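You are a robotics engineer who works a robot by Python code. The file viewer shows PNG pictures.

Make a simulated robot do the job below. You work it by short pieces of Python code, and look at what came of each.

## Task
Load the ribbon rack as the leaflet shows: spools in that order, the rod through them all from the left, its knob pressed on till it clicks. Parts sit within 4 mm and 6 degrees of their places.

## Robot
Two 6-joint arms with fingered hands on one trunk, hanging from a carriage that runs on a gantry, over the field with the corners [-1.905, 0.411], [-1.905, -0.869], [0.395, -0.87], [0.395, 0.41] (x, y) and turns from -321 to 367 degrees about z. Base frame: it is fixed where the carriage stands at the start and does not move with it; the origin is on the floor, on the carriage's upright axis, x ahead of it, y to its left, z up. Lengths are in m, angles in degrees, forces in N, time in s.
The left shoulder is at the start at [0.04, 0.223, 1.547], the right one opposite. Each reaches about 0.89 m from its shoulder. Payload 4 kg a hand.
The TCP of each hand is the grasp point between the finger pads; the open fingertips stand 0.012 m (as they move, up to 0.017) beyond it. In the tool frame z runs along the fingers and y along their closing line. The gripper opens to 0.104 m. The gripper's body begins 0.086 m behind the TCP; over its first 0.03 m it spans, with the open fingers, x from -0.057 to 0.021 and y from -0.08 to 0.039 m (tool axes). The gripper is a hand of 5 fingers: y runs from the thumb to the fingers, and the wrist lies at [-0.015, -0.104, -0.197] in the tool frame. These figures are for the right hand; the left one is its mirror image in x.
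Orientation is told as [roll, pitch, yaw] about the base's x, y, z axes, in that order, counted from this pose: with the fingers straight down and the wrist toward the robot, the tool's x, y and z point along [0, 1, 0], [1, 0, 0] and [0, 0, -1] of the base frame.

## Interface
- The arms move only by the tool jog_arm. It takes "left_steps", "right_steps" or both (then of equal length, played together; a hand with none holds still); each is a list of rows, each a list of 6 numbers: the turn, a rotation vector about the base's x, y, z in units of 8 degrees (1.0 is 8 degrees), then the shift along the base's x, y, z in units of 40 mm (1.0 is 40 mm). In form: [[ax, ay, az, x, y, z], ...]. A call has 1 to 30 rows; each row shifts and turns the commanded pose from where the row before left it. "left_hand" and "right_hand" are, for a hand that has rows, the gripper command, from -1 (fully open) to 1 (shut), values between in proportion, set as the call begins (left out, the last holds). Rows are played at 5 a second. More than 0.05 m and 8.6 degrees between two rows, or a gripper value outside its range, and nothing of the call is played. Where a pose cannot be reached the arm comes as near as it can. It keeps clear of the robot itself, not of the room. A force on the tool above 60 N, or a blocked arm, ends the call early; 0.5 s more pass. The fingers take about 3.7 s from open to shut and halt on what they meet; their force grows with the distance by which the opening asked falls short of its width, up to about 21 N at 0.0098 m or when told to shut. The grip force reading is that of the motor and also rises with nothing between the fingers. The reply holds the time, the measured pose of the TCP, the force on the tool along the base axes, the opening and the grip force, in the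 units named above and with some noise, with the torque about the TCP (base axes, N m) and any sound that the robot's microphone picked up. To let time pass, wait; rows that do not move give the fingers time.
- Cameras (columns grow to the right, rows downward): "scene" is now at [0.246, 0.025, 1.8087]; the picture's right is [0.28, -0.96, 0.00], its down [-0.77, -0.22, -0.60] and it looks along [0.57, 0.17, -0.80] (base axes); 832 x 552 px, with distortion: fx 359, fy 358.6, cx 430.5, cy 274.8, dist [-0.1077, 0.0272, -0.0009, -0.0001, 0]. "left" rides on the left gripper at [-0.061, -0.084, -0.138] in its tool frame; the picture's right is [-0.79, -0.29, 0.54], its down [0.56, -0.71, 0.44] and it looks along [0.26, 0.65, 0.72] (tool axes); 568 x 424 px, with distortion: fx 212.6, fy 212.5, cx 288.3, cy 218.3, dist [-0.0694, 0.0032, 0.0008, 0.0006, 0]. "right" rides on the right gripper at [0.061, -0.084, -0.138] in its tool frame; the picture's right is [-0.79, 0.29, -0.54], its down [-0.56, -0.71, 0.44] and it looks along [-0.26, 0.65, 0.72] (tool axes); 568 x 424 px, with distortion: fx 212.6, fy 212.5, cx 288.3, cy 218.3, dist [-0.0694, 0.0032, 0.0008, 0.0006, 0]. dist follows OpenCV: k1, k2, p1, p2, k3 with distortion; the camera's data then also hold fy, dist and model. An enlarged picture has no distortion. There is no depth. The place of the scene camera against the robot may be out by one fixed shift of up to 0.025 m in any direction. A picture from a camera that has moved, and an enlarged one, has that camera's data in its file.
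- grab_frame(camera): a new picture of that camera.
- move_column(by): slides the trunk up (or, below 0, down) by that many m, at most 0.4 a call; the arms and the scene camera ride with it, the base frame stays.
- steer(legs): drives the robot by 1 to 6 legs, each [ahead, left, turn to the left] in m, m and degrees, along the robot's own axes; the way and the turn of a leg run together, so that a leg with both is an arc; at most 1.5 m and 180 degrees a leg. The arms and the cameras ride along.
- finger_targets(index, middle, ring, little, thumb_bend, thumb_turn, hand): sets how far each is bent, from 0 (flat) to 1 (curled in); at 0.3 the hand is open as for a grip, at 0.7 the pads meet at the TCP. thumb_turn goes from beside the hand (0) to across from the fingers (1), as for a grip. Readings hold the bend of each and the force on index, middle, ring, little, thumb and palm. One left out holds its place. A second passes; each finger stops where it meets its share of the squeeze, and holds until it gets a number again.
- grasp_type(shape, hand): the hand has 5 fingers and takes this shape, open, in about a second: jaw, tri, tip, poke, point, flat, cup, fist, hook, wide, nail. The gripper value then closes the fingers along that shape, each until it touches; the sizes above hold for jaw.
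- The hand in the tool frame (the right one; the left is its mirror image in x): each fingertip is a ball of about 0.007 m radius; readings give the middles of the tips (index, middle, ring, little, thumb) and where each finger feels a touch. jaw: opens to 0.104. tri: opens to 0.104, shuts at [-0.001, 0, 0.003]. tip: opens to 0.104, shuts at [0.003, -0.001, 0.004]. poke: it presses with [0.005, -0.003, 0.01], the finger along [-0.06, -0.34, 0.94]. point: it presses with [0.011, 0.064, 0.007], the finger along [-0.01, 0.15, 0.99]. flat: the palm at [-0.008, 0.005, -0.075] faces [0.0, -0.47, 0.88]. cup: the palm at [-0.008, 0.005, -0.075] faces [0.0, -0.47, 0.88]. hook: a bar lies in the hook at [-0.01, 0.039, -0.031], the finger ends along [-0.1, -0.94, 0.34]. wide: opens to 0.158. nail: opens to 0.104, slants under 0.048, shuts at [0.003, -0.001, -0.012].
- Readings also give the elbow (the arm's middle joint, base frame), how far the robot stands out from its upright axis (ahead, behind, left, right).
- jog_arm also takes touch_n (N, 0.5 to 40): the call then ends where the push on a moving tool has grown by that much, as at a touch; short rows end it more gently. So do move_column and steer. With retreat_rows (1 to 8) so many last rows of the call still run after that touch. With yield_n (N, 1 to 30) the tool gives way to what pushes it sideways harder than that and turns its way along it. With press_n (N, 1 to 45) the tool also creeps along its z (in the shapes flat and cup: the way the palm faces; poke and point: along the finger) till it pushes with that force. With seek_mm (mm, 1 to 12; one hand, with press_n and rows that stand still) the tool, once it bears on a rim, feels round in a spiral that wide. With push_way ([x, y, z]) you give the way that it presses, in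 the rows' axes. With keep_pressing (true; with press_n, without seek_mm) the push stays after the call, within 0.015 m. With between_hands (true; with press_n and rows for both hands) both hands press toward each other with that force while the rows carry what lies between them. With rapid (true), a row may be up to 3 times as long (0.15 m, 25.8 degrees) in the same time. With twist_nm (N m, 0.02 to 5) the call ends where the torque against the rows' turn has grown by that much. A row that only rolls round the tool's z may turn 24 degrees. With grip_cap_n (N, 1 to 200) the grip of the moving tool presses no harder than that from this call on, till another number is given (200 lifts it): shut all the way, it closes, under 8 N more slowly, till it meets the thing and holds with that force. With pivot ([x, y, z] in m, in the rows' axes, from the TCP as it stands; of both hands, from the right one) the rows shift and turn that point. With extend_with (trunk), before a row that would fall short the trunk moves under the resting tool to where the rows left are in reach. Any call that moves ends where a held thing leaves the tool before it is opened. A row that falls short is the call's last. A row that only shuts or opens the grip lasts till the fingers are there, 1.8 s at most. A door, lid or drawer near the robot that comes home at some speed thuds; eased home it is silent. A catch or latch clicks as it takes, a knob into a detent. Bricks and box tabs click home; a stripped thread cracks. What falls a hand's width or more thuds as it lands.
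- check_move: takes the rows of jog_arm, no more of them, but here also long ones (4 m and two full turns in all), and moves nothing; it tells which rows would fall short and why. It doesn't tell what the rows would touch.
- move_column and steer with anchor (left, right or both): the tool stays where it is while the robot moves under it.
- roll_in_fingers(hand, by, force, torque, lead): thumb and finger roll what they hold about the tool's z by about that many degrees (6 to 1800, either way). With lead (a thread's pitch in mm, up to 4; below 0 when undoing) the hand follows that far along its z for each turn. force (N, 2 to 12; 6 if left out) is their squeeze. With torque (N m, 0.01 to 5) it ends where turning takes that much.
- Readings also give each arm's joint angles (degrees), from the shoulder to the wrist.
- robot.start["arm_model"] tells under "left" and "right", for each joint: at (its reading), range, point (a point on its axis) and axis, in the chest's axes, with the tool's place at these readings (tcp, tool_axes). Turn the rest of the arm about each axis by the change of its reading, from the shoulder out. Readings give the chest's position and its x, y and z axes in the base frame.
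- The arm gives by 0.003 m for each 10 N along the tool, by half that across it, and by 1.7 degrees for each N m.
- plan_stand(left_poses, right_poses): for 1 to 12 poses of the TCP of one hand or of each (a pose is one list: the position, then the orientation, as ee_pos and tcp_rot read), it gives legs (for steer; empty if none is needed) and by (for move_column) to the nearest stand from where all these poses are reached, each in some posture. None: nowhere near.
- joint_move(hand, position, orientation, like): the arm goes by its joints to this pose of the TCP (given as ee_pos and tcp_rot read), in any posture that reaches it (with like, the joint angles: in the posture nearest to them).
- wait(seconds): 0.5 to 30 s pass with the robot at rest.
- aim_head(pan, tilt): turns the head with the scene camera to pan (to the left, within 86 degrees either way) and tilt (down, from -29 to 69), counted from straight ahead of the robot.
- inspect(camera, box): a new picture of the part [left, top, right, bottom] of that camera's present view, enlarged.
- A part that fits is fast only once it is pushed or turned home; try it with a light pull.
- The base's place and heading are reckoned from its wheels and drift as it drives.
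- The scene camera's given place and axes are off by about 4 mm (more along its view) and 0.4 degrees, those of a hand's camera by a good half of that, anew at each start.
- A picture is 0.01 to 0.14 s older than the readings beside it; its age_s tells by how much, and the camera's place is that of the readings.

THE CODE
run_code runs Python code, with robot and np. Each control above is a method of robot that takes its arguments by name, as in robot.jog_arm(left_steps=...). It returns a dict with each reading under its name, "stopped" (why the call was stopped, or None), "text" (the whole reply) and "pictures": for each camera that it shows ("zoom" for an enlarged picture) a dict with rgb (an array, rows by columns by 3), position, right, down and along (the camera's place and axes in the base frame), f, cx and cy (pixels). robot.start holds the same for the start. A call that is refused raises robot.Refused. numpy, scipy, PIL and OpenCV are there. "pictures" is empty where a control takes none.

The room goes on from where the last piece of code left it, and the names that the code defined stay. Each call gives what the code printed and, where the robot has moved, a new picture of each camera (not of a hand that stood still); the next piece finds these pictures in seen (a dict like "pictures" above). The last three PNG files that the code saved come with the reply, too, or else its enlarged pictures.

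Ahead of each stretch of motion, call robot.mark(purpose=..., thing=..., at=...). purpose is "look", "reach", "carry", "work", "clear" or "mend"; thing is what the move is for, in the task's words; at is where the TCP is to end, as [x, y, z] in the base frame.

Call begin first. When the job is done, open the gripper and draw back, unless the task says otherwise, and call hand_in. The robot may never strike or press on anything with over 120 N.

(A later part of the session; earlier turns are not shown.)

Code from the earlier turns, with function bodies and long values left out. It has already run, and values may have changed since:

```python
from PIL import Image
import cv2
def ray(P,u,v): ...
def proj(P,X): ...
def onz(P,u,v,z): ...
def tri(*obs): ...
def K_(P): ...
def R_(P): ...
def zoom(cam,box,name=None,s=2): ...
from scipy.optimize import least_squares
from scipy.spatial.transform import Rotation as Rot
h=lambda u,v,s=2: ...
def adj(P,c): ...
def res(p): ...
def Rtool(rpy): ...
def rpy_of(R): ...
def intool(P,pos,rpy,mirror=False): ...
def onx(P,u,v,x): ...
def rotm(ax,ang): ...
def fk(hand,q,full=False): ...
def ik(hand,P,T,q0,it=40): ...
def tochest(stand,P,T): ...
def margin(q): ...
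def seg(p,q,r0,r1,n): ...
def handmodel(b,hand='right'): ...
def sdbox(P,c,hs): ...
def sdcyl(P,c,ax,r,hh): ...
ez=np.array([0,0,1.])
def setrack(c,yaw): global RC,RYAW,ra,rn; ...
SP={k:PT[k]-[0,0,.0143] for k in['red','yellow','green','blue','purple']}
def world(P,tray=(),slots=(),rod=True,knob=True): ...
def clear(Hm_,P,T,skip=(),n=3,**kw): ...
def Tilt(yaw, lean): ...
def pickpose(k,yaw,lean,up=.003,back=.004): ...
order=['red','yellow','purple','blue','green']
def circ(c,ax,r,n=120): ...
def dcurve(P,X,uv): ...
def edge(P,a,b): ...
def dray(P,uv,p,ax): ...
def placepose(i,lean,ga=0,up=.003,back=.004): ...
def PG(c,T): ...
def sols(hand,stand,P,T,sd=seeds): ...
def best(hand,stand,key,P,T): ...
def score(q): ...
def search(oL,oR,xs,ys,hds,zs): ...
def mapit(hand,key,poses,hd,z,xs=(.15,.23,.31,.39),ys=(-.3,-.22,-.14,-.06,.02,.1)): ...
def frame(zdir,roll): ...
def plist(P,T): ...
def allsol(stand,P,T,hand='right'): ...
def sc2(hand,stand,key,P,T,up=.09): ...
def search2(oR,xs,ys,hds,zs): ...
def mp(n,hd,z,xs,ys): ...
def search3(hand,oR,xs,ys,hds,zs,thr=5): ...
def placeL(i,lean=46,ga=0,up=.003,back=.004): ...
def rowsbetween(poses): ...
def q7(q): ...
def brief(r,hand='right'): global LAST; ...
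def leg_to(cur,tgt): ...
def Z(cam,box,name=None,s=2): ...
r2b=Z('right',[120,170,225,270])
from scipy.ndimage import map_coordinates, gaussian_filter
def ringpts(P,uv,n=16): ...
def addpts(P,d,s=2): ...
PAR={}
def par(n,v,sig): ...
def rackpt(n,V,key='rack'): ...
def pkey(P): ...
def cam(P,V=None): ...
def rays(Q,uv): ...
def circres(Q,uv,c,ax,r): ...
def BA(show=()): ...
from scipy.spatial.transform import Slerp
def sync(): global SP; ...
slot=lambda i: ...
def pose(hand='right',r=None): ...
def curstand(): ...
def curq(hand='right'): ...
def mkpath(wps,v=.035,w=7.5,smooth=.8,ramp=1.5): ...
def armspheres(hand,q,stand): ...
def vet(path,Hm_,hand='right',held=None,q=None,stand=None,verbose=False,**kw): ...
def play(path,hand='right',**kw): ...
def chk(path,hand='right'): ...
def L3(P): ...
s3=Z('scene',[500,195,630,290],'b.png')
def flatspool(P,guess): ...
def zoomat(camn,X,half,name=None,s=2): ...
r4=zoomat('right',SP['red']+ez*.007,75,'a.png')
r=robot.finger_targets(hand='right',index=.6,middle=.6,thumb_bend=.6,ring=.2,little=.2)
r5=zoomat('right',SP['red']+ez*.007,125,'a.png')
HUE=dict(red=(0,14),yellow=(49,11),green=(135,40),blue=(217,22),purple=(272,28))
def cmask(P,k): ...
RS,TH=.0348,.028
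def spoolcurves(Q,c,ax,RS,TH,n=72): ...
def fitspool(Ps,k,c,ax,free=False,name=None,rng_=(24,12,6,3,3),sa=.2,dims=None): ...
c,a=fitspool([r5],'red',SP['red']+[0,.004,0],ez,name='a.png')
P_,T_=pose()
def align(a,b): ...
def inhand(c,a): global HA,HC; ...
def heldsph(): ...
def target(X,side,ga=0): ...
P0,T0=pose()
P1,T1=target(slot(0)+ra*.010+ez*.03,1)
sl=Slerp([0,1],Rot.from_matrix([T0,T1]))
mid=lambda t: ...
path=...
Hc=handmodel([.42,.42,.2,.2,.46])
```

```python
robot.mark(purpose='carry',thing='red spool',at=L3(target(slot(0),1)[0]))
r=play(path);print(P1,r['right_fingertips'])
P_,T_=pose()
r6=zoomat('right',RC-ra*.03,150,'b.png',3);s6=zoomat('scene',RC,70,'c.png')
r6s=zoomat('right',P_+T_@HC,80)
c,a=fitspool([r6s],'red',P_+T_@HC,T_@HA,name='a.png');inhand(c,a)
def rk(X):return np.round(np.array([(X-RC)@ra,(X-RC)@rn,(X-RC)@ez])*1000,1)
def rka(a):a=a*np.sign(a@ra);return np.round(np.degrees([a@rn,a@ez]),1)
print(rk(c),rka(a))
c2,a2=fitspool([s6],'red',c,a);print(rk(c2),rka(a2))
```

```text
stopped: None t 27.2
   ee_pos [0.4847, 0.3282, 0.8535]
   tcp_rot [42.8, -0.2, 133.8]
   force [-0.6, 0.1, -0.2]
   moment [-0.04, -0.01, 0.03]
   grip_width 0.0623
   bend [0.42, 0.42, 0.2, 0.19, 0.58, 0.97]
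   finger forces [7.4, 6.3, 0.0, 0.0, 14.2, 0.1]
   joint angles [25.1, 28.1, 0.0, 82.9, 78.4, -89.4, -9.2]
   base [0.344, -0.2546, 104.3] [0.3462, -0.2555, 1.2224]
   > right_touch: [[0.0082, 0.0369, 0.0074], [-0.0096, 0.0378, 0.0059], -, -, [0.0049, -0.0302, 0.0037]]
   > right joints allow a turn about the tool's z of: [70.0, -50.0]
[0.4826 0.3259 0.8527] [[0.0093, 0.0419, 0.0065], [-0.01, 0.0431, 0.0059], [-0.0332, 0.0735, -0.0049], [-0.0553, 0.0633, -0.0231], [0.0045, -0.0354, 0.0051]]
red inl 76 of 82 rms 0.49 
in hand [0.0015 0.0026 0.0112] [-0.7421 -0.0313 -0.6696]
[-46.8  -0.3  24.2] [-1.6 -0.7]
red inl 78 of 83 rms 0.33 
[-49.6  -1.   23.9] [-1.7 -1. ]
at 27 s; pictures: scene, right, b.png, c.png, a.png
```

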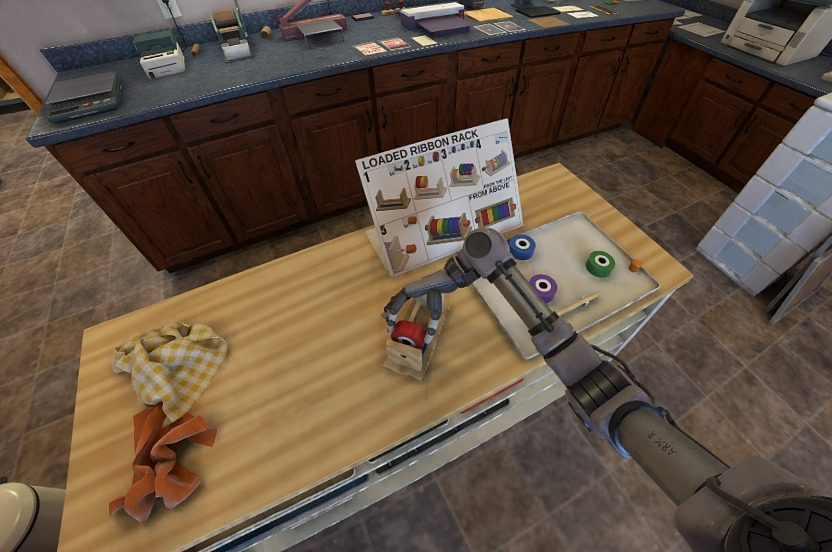

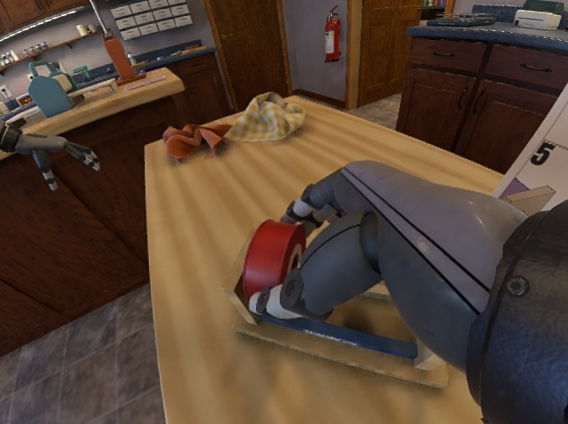

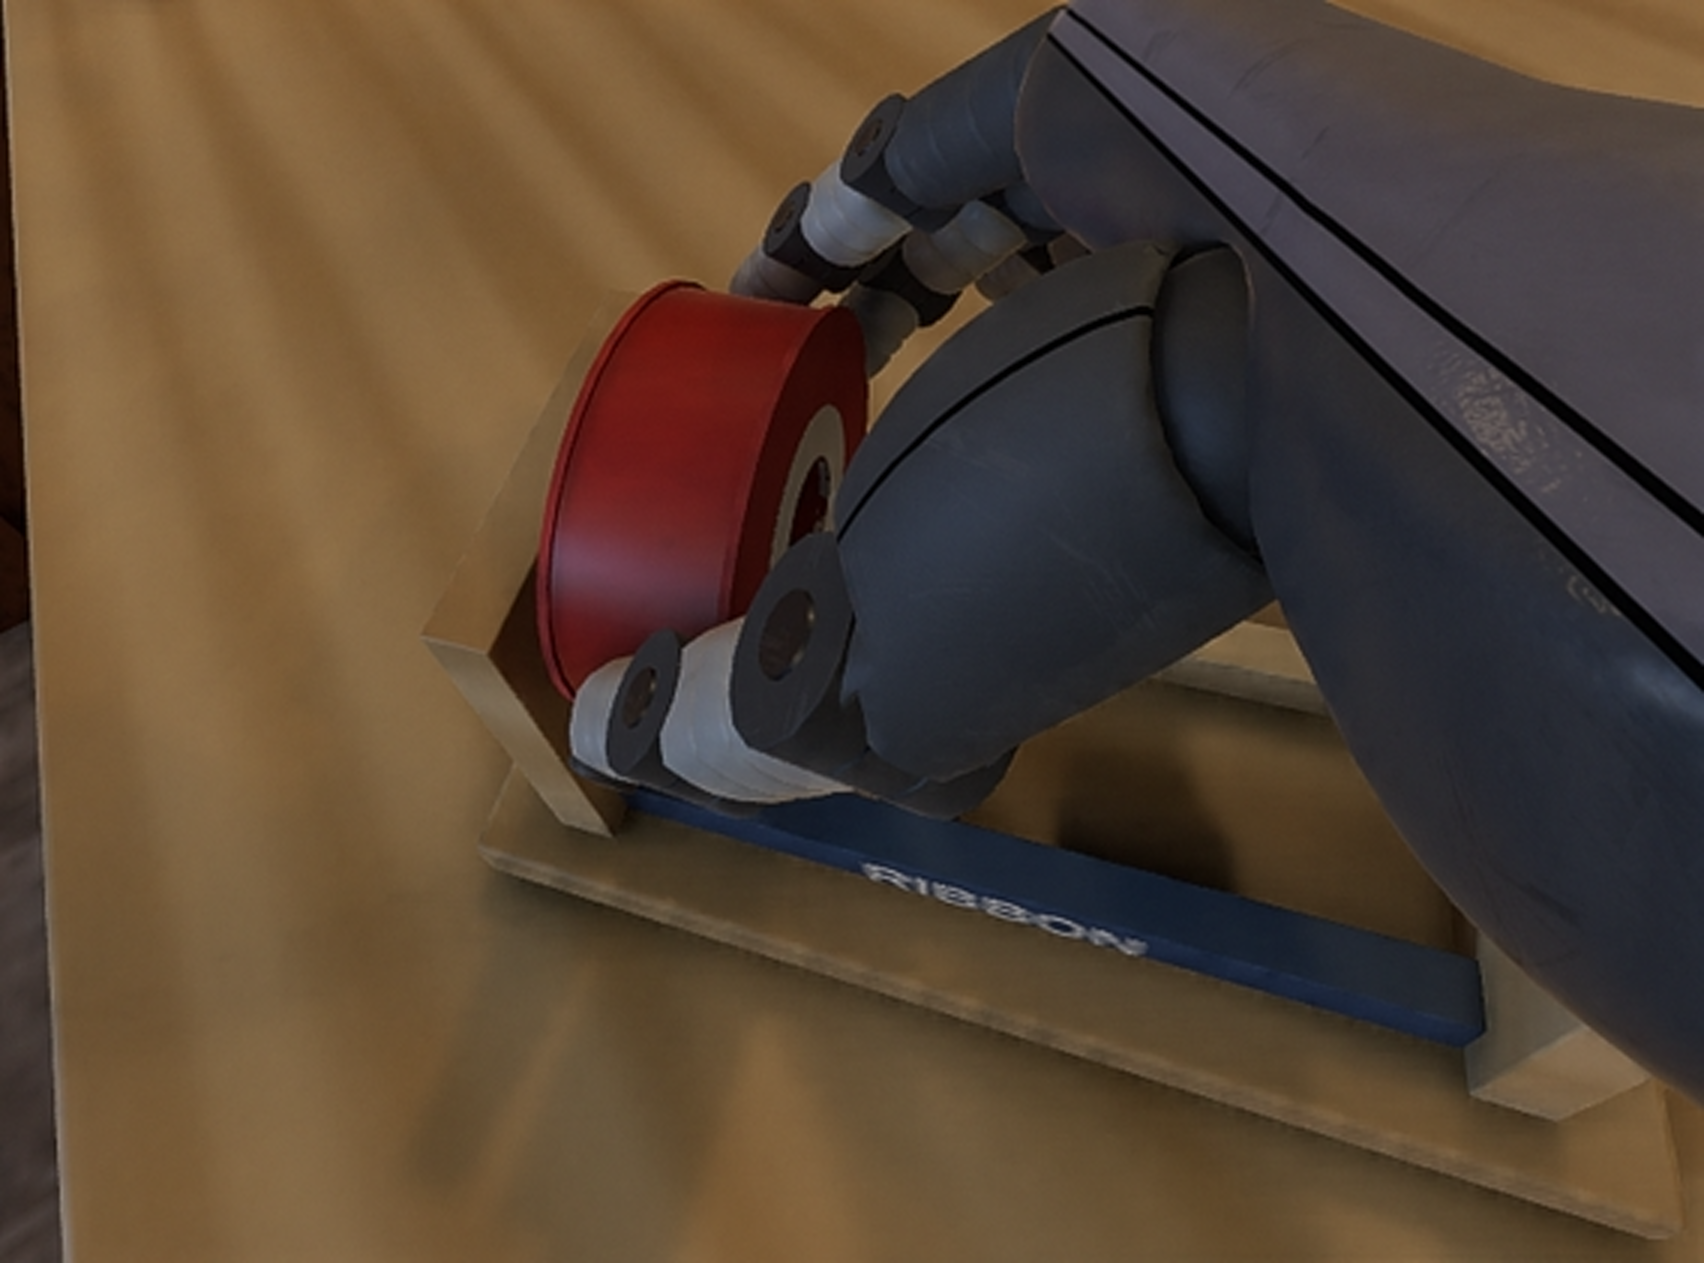

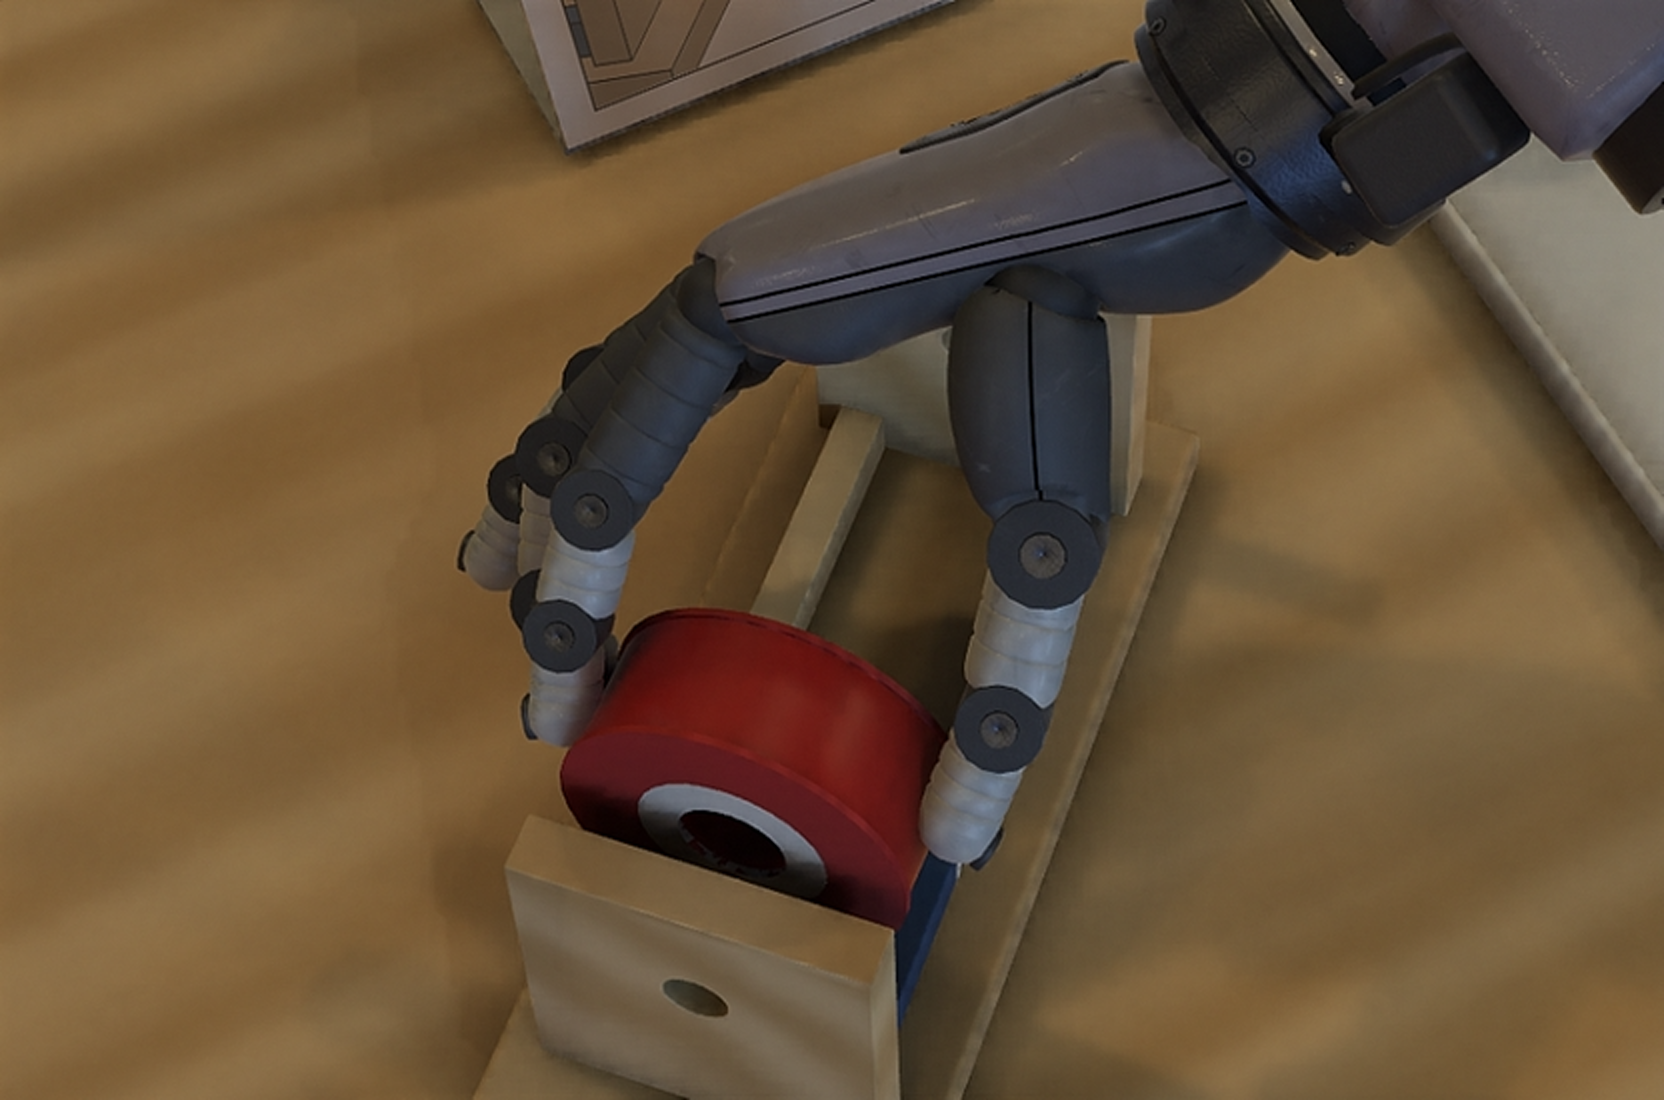

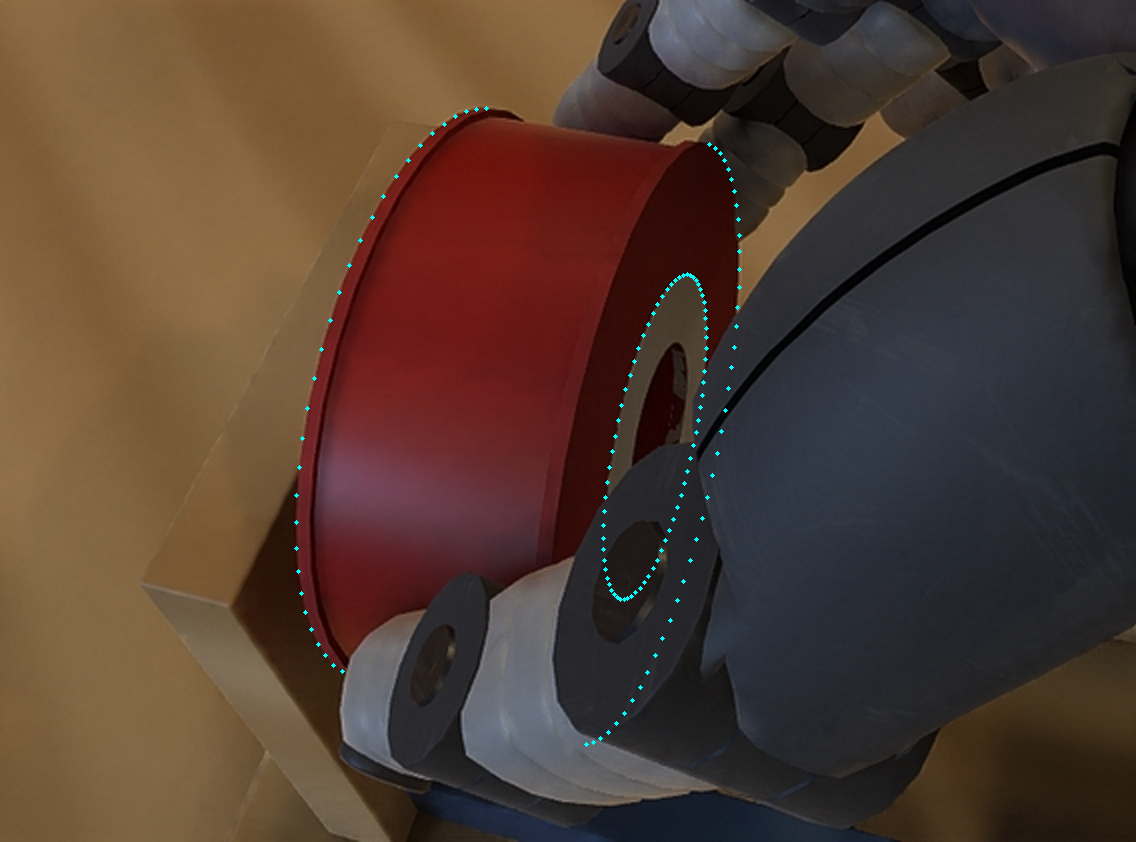

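```python
print(r6['position'],r6s['position'],seen['right']['position'],r6['along'],r6s['along'])
def rackedges(step=.004):
    L,t,w,ht,b,ri,ro,rt=PAR['dim'][0];E=[]
    for s in(-1,1):
        for x in(s*L,s*(L+t)):
            E.append(((x,-w,ht),(x,w,ht)))
            for y in(-w,w):E.append(((x,y,b),(x,y,ht)))
        for y in(-w,w):E.append(((s*L,y,ht),(s*(L+t),y,ht)))
        E.append(((s*L,-ro,rt),(s*L,-ri,rt)));E.append(((s*L,-ro,rt),(s*L,-ro,b)))
    for y,z in((-ri,rt),(-ro,b),(ri,rt),(ro,rt)):E.append(((-L,y,z),(L,y,z)))
    X=[];D=[]
    for p,q in E:
        p,q=np.array(p),np.array(q);l=np.linalg.norm(q-p);n=max(3,int(l/step))
        for u in(np.arange(n)+.5)/n*.86+.07:X.append(p+(q-p)*u);D.append((q-p)/l)
    return np.array(X),np.array(D)
def visible(o,X,spools=()):
    L,t,w,ht,b,ri,ro,rt=PAR['dim'][0];vis=np.ones(len(X),bool);e=.0002
    boxes=[((-L-t,-w,b),(-L,w,ht)),((L,-w,b),(L+t,w,ht)),((-L,-ro,b),(L,-ri,rt)),((-L,ri,b),(L,ro,rt))]
    d=o-X
    for lo,hi in boxes:
        t1=(np.array(lo)+e-X)/d;t2=(np.array(hi)-e-X)/d;tn=np.minimum(t1,t2).max(1);tf=np.maximum(t1,t2).min(1);vis&=~((tn<tf)&(tf>0))
    dn=d/np.linalg.norm(d,axis=1)[:,None]
    for c in spools:
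        for s in np.arange(0,.16,.003):vis&=sdcyl(X+dn*s,c,np.array([1.,0,0]),.0348,.014)>.0004
    return vis
def register(P,spools=(),name=None,rng_=(10,6,3,2),sp=.004,sr=.15):
    Q0=cam(P);Q0.pop('cam');Rz=rotm(ez,RYAW);X,D=rackedges();v=visible(Rz.T@(Q0['position']-RC),X,[Rz.T@(c-RC) for c in spools]);X=X[v]@Rz.T+RC;D=D[v]@Rz.T
    im=np.stack([gaussian_filter(P['rgb'][...,i].astype(float),.9) for i in range(3)])
    hsv=cv2.cvtColor(P['rgb'].astype(np.float32)/255,cv2.COLOR_RGB2HSV)
    good=((hsv[...,0]>18)&(hsv[...,0]<60)&(hsv[...,1]>.2))|((np.abs(hsv[...,0]-215)<20)&(hsv[...,1]>.42))
    bad=cv2.dilate(cv2.morphologyEx((~good).astype(np.uint8),cv2.MORPH_OPEN,np.ones((5,5),np.uint8)),np.ones((9,9),np.uint8))
    x=np.zeros(6)
    for R in rng_:
        Q=adj(Q0,x);p=proj(Q,X);tg=proj(Q,X+1e-4*D)-p;tg/=np.linalg.norm(tg,axis=1)[:,None];nr=np.c_[tg[:,1],-tg[:,0]];ss=np.arange(-R-1,R+1.01,.25);idx=[];T_=[]
        for i in range(len(X)):
            if not(5<p[i,0]<im.shape[2]-6 and 5<p[i,1]<im.shape[1]-6) or (X[i]-Q['position'])@Q['along']<.02 or bad[int(p[i,1]),int(p[i,0])]:continue
            val=np.mean([[map_coordinates(ch,[p[i,1]+ss*nr[i,1]+k*tg[i,1],p[i,0]+ss*nr[i,0]+k*tg[i,0]],order=1,mode='nearest') for ch in im] for k in(-3,0,3)],0)
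            g=gaussian_filter(np.linalg.norm(np.gradient(val,axis=1),axis=0)*4,2);j=(g*np.exp(-(ss/R)**2/2)).argmax()
            while 0<j<len(g)-1 and max(g[j-1],g[j+1])>g[j]:j+=1 if g[j+1]>g[j-1] else -1
            if g[j]>2.5 and 0<j<len(g)-1:idx.append(i);T_.append(p[i]+nr[i]*ss[j])
        idx=np.array(idx);T_=np.array(T_)
        f=lambda x:np.r_[x[:3]/sp,x[3:]/np.radians(sr),((proj(adj(Q0,x),X[idx])-T_)*nr[idx]).sum(1)/2]
        s=least_squares(f,x,x_scale=1e-3,loss='cauchy',f_scale=max(R/8,.5));x=s.x
    e=s.fun[6:]*2;Q=adj(Q0,x)
    app=Q0['position']+Rot.from_rotvec(x[3:]).inv().apply(RC-Q['position'])-RC
    print('reg',P['cam'],'inl',(np.abs(e)<1).sum(),'of',len(e),'rack appears shifted (a,n,z mm)',np.round(Rz.T@app*1000,1),'rot',np.round(np.degrees(x[3:]),2))
    if name:
        o=cv2.resize(P['rgb'],None,fx=2,fy=2,interpolation=cv2.INTER_CUBIC)
        for q,ee in zip(proj(Q,X[idx]),e):cv2.circle(o,(int(round(q[0]*2+.5)),int(round(q[1]*2+.5))),2,(0,255,255) if abs(ee)<1 else(255,0,255),-1)
        Image.fromarray(o).save(name)
    return Q
def same(Q,P):
    o=dict(P);o.pop('cam')
    for k in('position','right','down','along'):o[k]=Q[k]
    return o
Qr=register(r6,[c],'a.png');Qs=register(s6,[c],'b.png')
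for Ps in([same(Qr,r6s)],[Qs],[same(Qr,r6s),Qs]):
    c2,a2=fitspool(Ps,'red',c,a);print(rk(c2),rka(a2))
```

```text
[0.5771 0.3001 0.9957] [0.5771 0.3001 0.9957] [0.5771 0.3001 0.9957] [-0.6654  0.2611 -0.6993] [-0.6654  0.2611 -0.6993]
reg right inl 115 of 115 rack appears shifted (a,n,z mm) [1.7 1.  1.3] rot [0.01 0.01 0.  ]
reg scene inl 138 of 145 rack appears shifted (a,n,z mm) [-0.1 -0.   0.6] rot [0.02 0.04 0.03]
red inl 76 of 82 rms 0.5 
[-48.6  -1.3  22.9] [-1.6 -0.7]
red inl 78 of 83 rms 0.33 
[-49.6  -1.1  23.3] [-1.7 -1. ]
red inl 150 of 165 rms 0.49 
[-49.   -0.8  22.3] [-1.7 -0.9]
at 27 s; pictures: a.png, b.png
```

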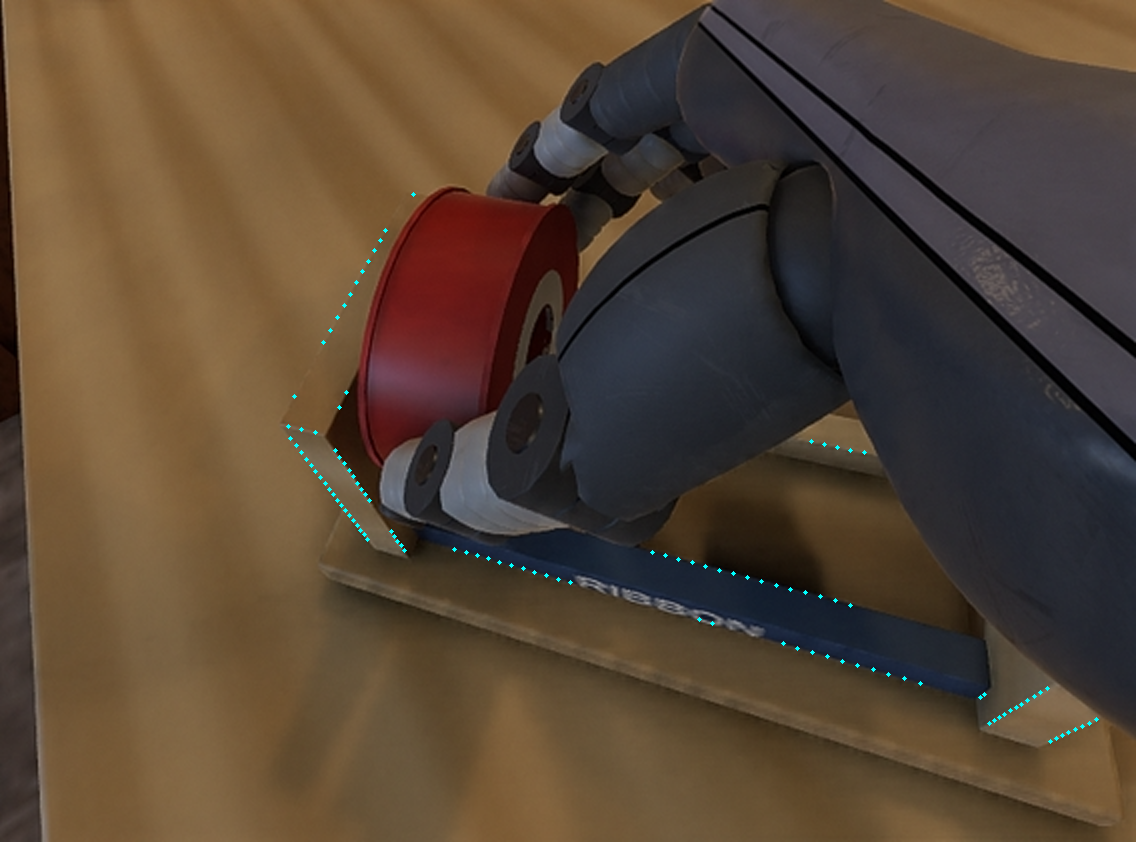

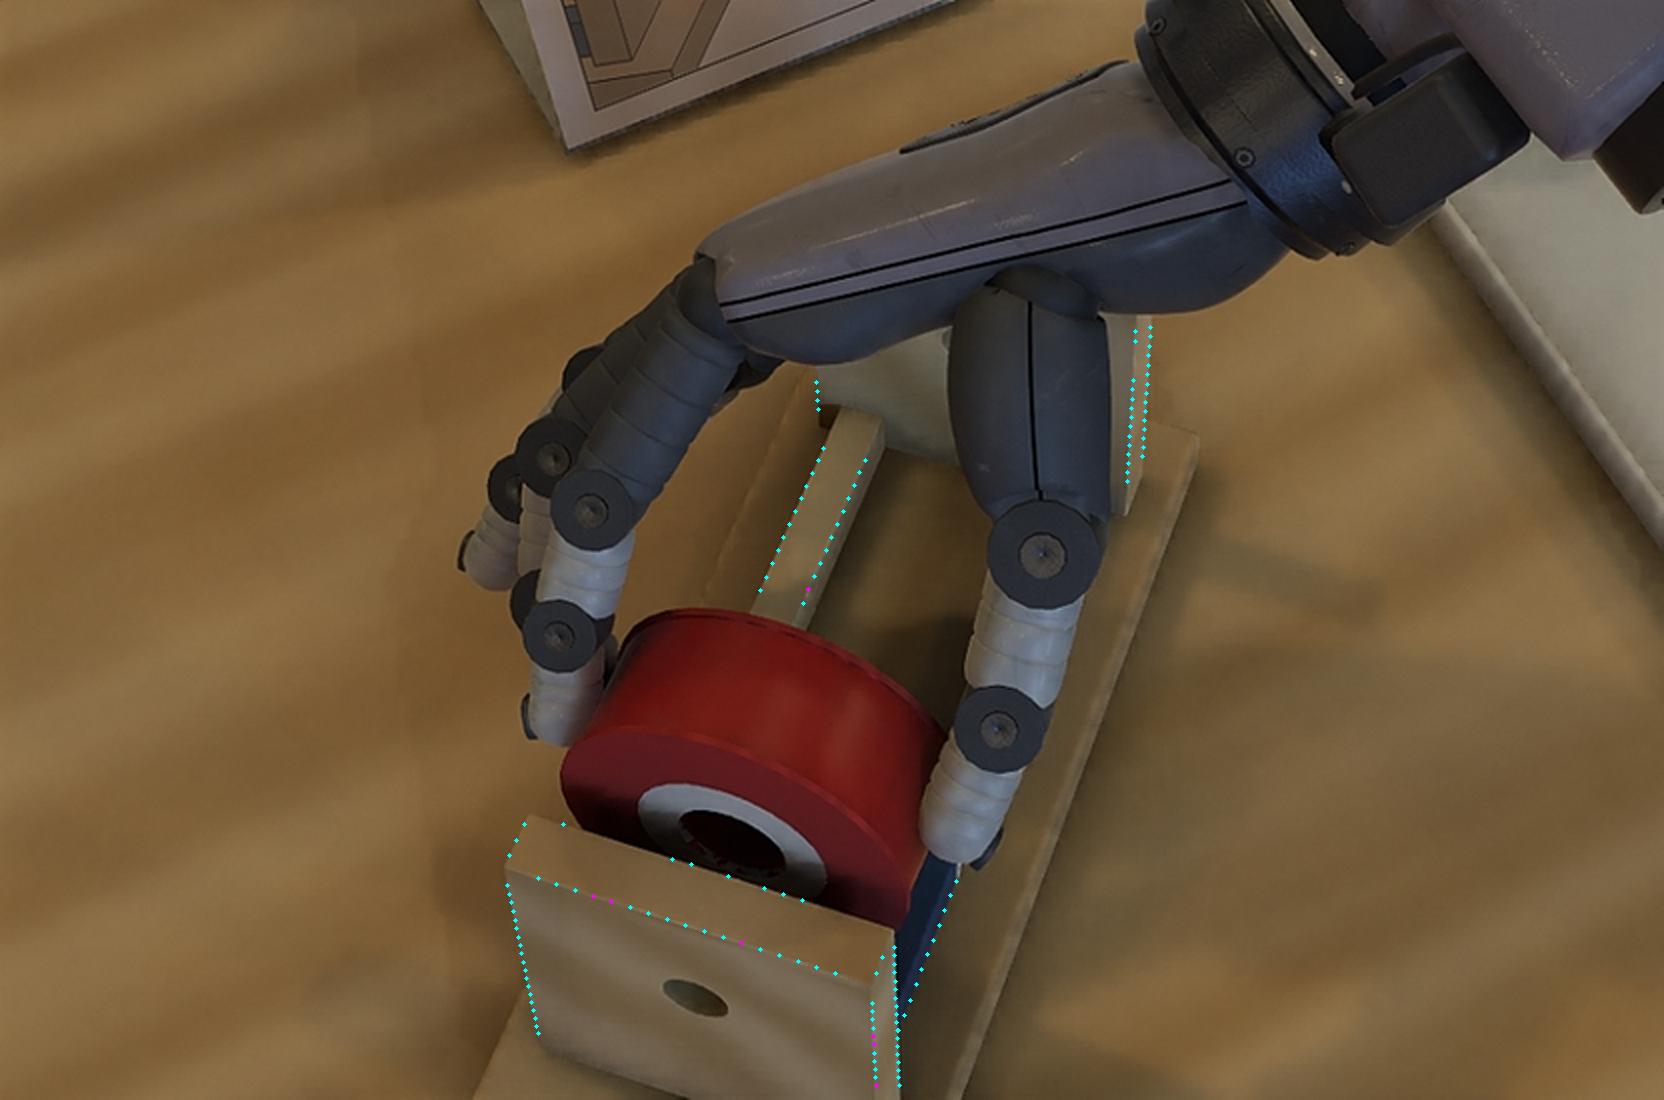

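```python
def W(a_,n_,z_):return RC+(ra*a_+rn*n_+ez*z_)/1000
inhand(c2,a2)
def retarget(X,side):
    P0,T0=pose();T=align(T0@HA,side*ra)@T0;return X-T@HC,T
path=mkpath([pose(),retarget(W(-56,0,4),1),retarget(W(-58.1,0,-8),1)],v=np.array([.005,.003]),ramp=.5,smooth=.5)
vet(path,Hc,held=heldsph())
r=play(path,touch_n=2.5)
def look(k,others=(),name='a.png',scene=True):
    global Qr,Qs,rz,rzs,sz
    P_,T_=pose();c,a=P_+T_@HC,T_@HA
    rz=zoomat('right',(RC+c)/2,150,'b.png');rzs=zoomat('right',c,80);sz=zoomat('scene',RC,70,'c.png')
    sp=[c]+[PL[o] for o in others];Qr=register(rz,sp,'b.png');Ps=[same(Qr,rzs)]
    c,a=fitspool(Ps,k,c,a,name=name);print(' hand cam',rk(c),rka(a))
    if scene:
        Qs=register(sz,sp);c,a=fitspool(Ps+[Qs],k,c,a,name=name,rng_=(6,3,3));print(' both',rk(c),rka(a))
    return c,a
PL={}
c,a=look('red')
```

```text
in hand [0.0018 0.0021 0.0141] [-0.7433 -0.0337 -0.6681]
rows 9 hand [(4.0, 'upL', 'i2', 9), (4.3, 'upL', 'i2', 8), (4.8, 'upL', 'i2', 7)] arm (78.3, 'upR', 'arm', 9)
 q end [ 25.  25.  79.  76. -89. -14.] min margin 25 max q6 -89 max dq 1 ik err 0.0
 held [(8.4, 'upL'), (7.4, 'upL'), (5.9, 'upL'), (4.5, 'upL'), (3.1, 'upL'), (2.2, 'upL'), (0.7, 'rails'), (-2.0, 'rails'), (-4.8, 'rails'), (-6.9, 'rails')]
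stopped: None t 29.3
   ee_pos [0.4774, 0.3215, 0.8232]
   tcp_rot [42.4, -0.2, 135.5]
   force [2.0, -1.1, 1.1]
   moment [0.02, 0.0, 0.0]
   grip_width 0.0622
   bend [0.42, 0.42, 0.2, 0.19, 0.58, 0.96]
   finger forces [7.3, 6.1, 0.1, 0.1, 14.6, 0.0]
   joint angles [24.9, 25.5, 0.0, 79.2, 76.1, -89.1, -14.3]
   base [0.344, -0.2546, 104.3] [0.3462, -0.2556, 1.2224]
   > right_touch: [[0.0082, 0.0369, 0.0074], [-0.0103, 0.0376, 0.0046], -, -, [0.0049, -0.0299, 0.0056]]
   > right joints allow a turn about the tool's z of: [80.0, -40.0]
reg right inl 90 of 90 rack appears shifted (a,n,z mm) [1.8 0.3 0.2] rot [ 0.01 -0.02 -0.01]
red inl 73 of 81 rms 0.3 
 hand cam [-57.5  -0.2  -7.1] [-0.   0.1]
reg scene inl 125 of 133 rack appears shifted (a,n,z mm) [-0.  -0.   0.9] rot [-0.    0.12  0.05]
red inl 99 of 111 rms 0.45 
 both [-57.8   0.2  -7.7] [-0.2  0.1]
at 29 s; pictures: scene, right, c.png, b.png
```

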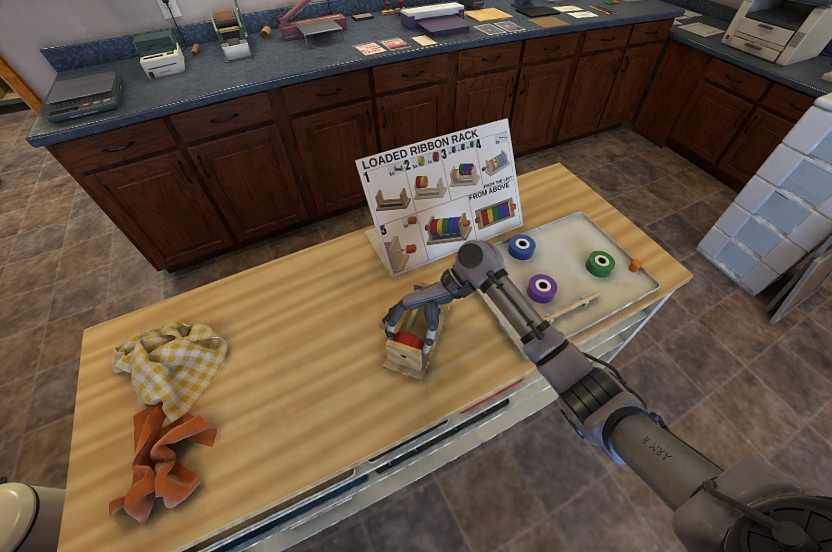

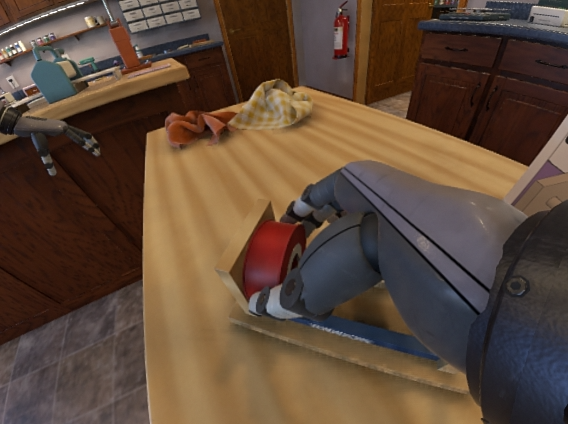

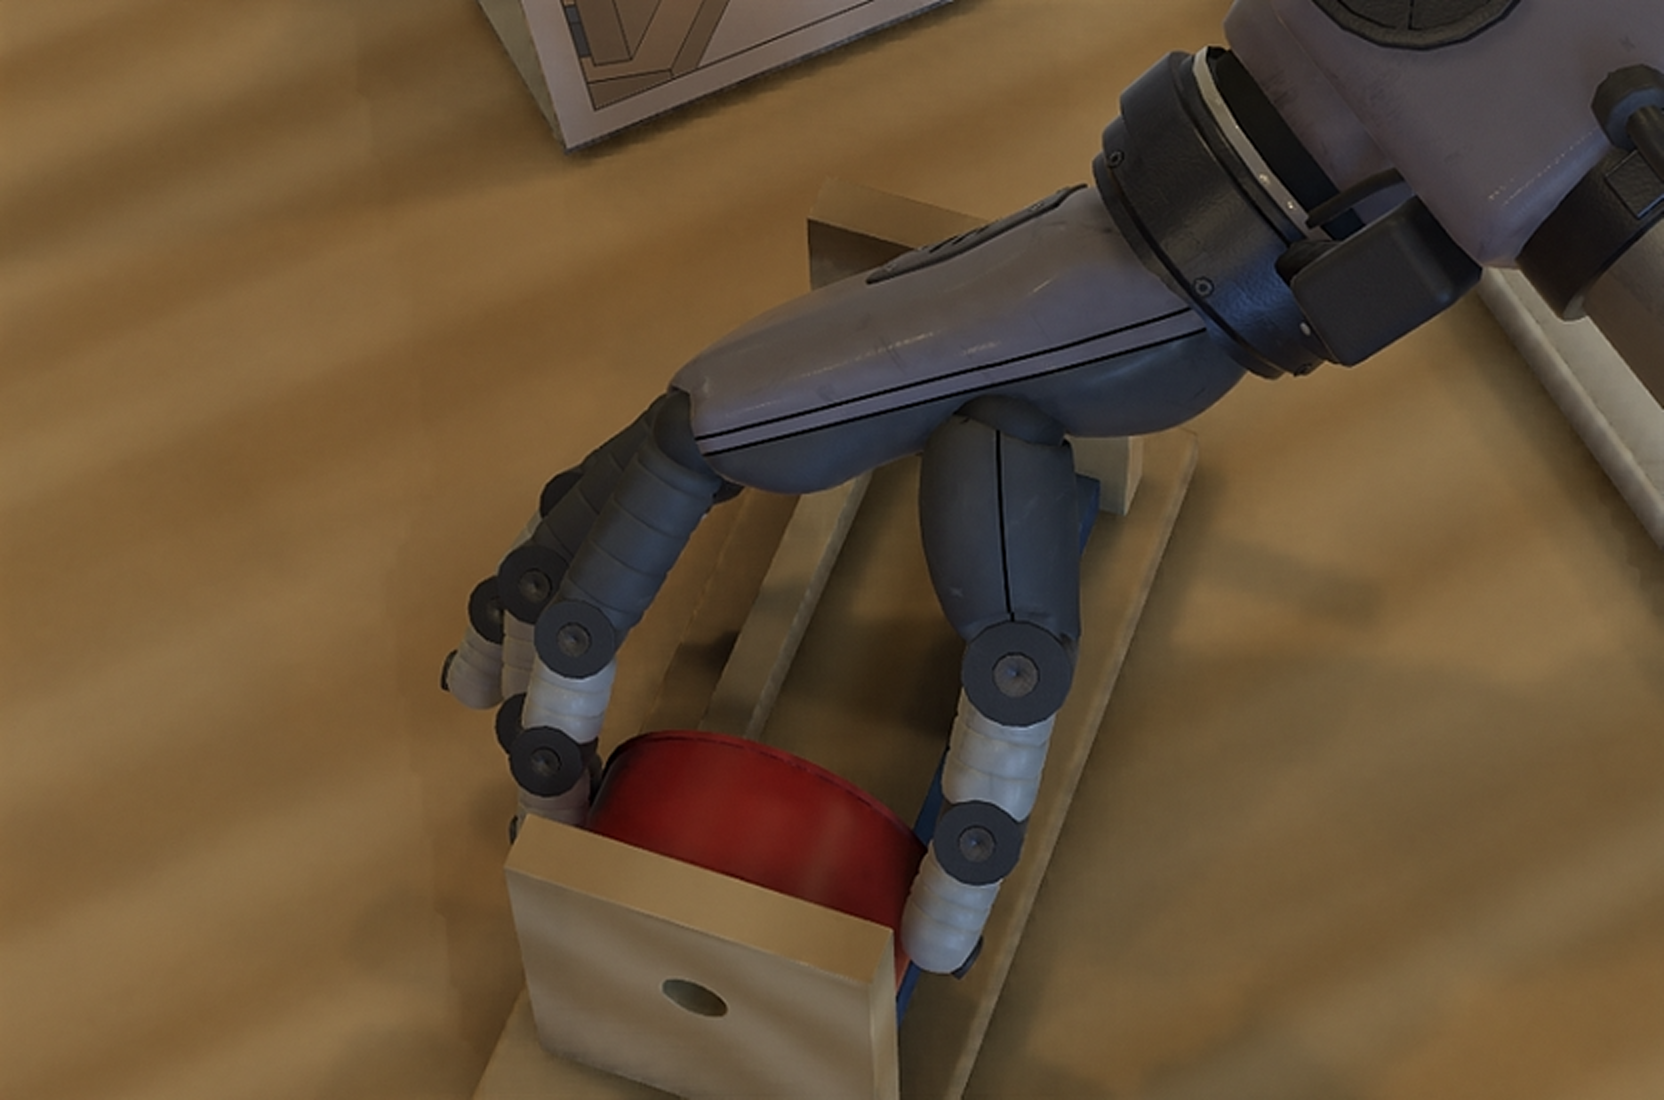

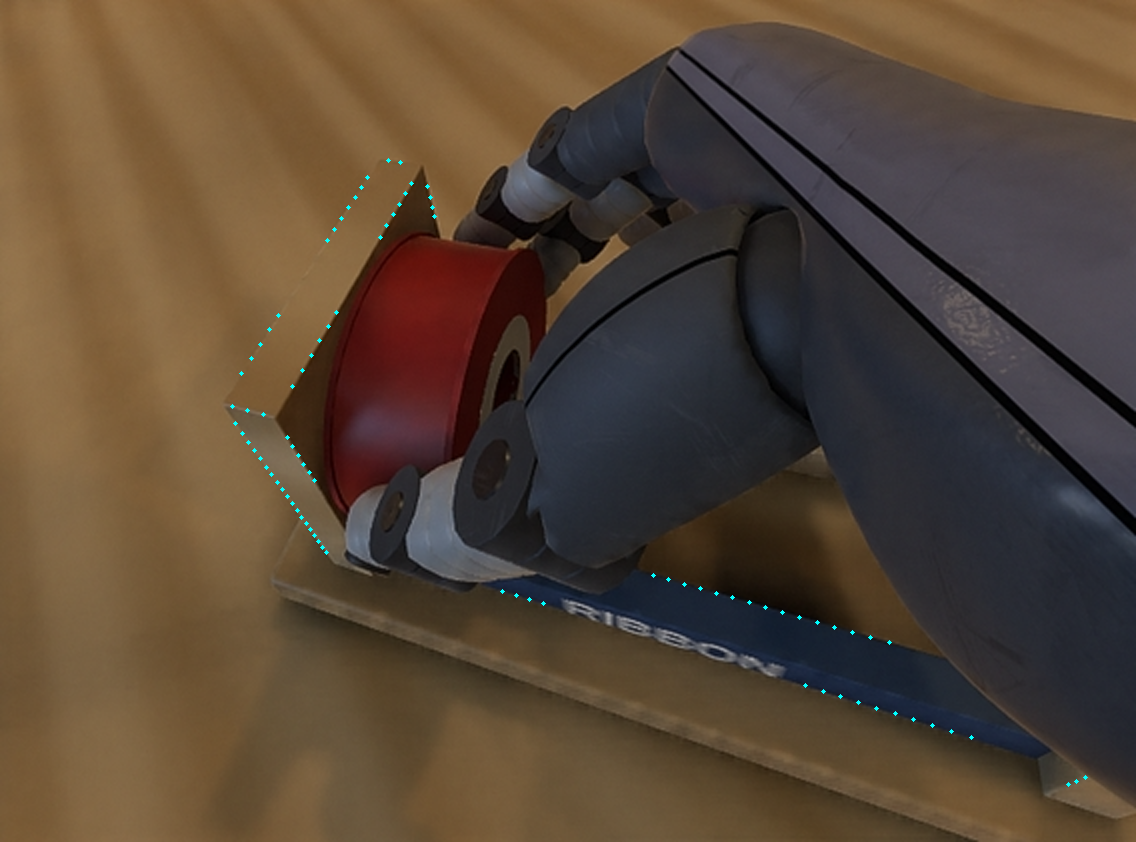

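```python
P_,T_=pose()
r=play([(P_,T_),(P_-ra*.0008-rn*.0003,T_)])
robot.mark(purpose='clear',thing='red spool',at=L3(P_))
r=robot.finger_targets(hand='right',index=.34,middle=.34,thumb_bend=.34);brief(r);print(r['right_fingertips'])
c,a=look('red')
```

```text
stopped: None t 29.7
   ee_pos [0.4776, 0.3225, 0.8241]
   tcp_rot [42.3, -0.4, 135.5]
   force [0.5, 1.8, -0.2]
   moment [0.02, 0.02, -0.02]
   grip_width 0.062
   bend [0.42, 0.42, 0.2, 0.19, 0.58, 0.97]
   finger forces [7.5, 6.5, 0.1, 0.0, 14.1, 0.1]
   joint angles [24.6, 25.5, 0.0, 79.6, 76.1, -89.0, -14.1]
   base [0.344, -0.2545, 104.3] [0.3463, -0.2552, 1.2223]
   > right_touch: [[0.0077, 0.0376, 0.0067], [-0.01, 0.0374, 0.006], -, -, [0.0041, -0.0294, 0.0051]]
   > right joints allow a turn about the tool's z of: [80.0, -40.0]
stopped: None t 31.0
   ee_pos [0.4764, 0.3216, 0.8228]
   tcp_rot [42.3, -0.4, 135.5]
   force [-0.3, -0.4, 0.1]
   moment [-0.02, 0.0, -0.04]
   grip_width 0.098
   bend [0.35, 0.34, 0.2, 0.19, 0.36, 0.98]
   finger forces [0.0, 0.0, 0.0, 0.0, 0.0, 0.0]
   joint angles [24.5, 25.5, 0.0, 79.7, 76.1, -89.0, -14.1]
   base [0.344, -0.2546, 104.3] [0.3462, -0.2554, 1.2223]
   > left_mean force: [0.21, 0.11, -0.1]
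   > right_mean force: [0.2, 0.94, 0.42]
[[0.0097, 0.0507, 0.0066], [-0.0102, 0.0529, 0.0042], [-0.0332, 0.0735, -0.0049], [-0.0553, 0.0633, -0.0231], [-0.0012, -0.0633, 0.0003]]
reg right inl 92 of 93 rack appears shifted (a,n,z mm) [2.2 1.1 1.2] rot [-0.01 -0.01 -0.01]
red inl 97 of 102 rms 0.43 
 hand cam [-58.2  -0.   -7.5] [ 0. -0.]
reg scene inl 140 of 149 rack appears shifted (a,n,z mm) [0.1 0.2 0.7] rot [0.01 0.19 0.02]
red inl 130 of 135 rms 0.45 
 both [-58.3   0.1  -7.7] [-0.1  0. ]
at 31 s; pictures: scene, right, c.png, b.png
```

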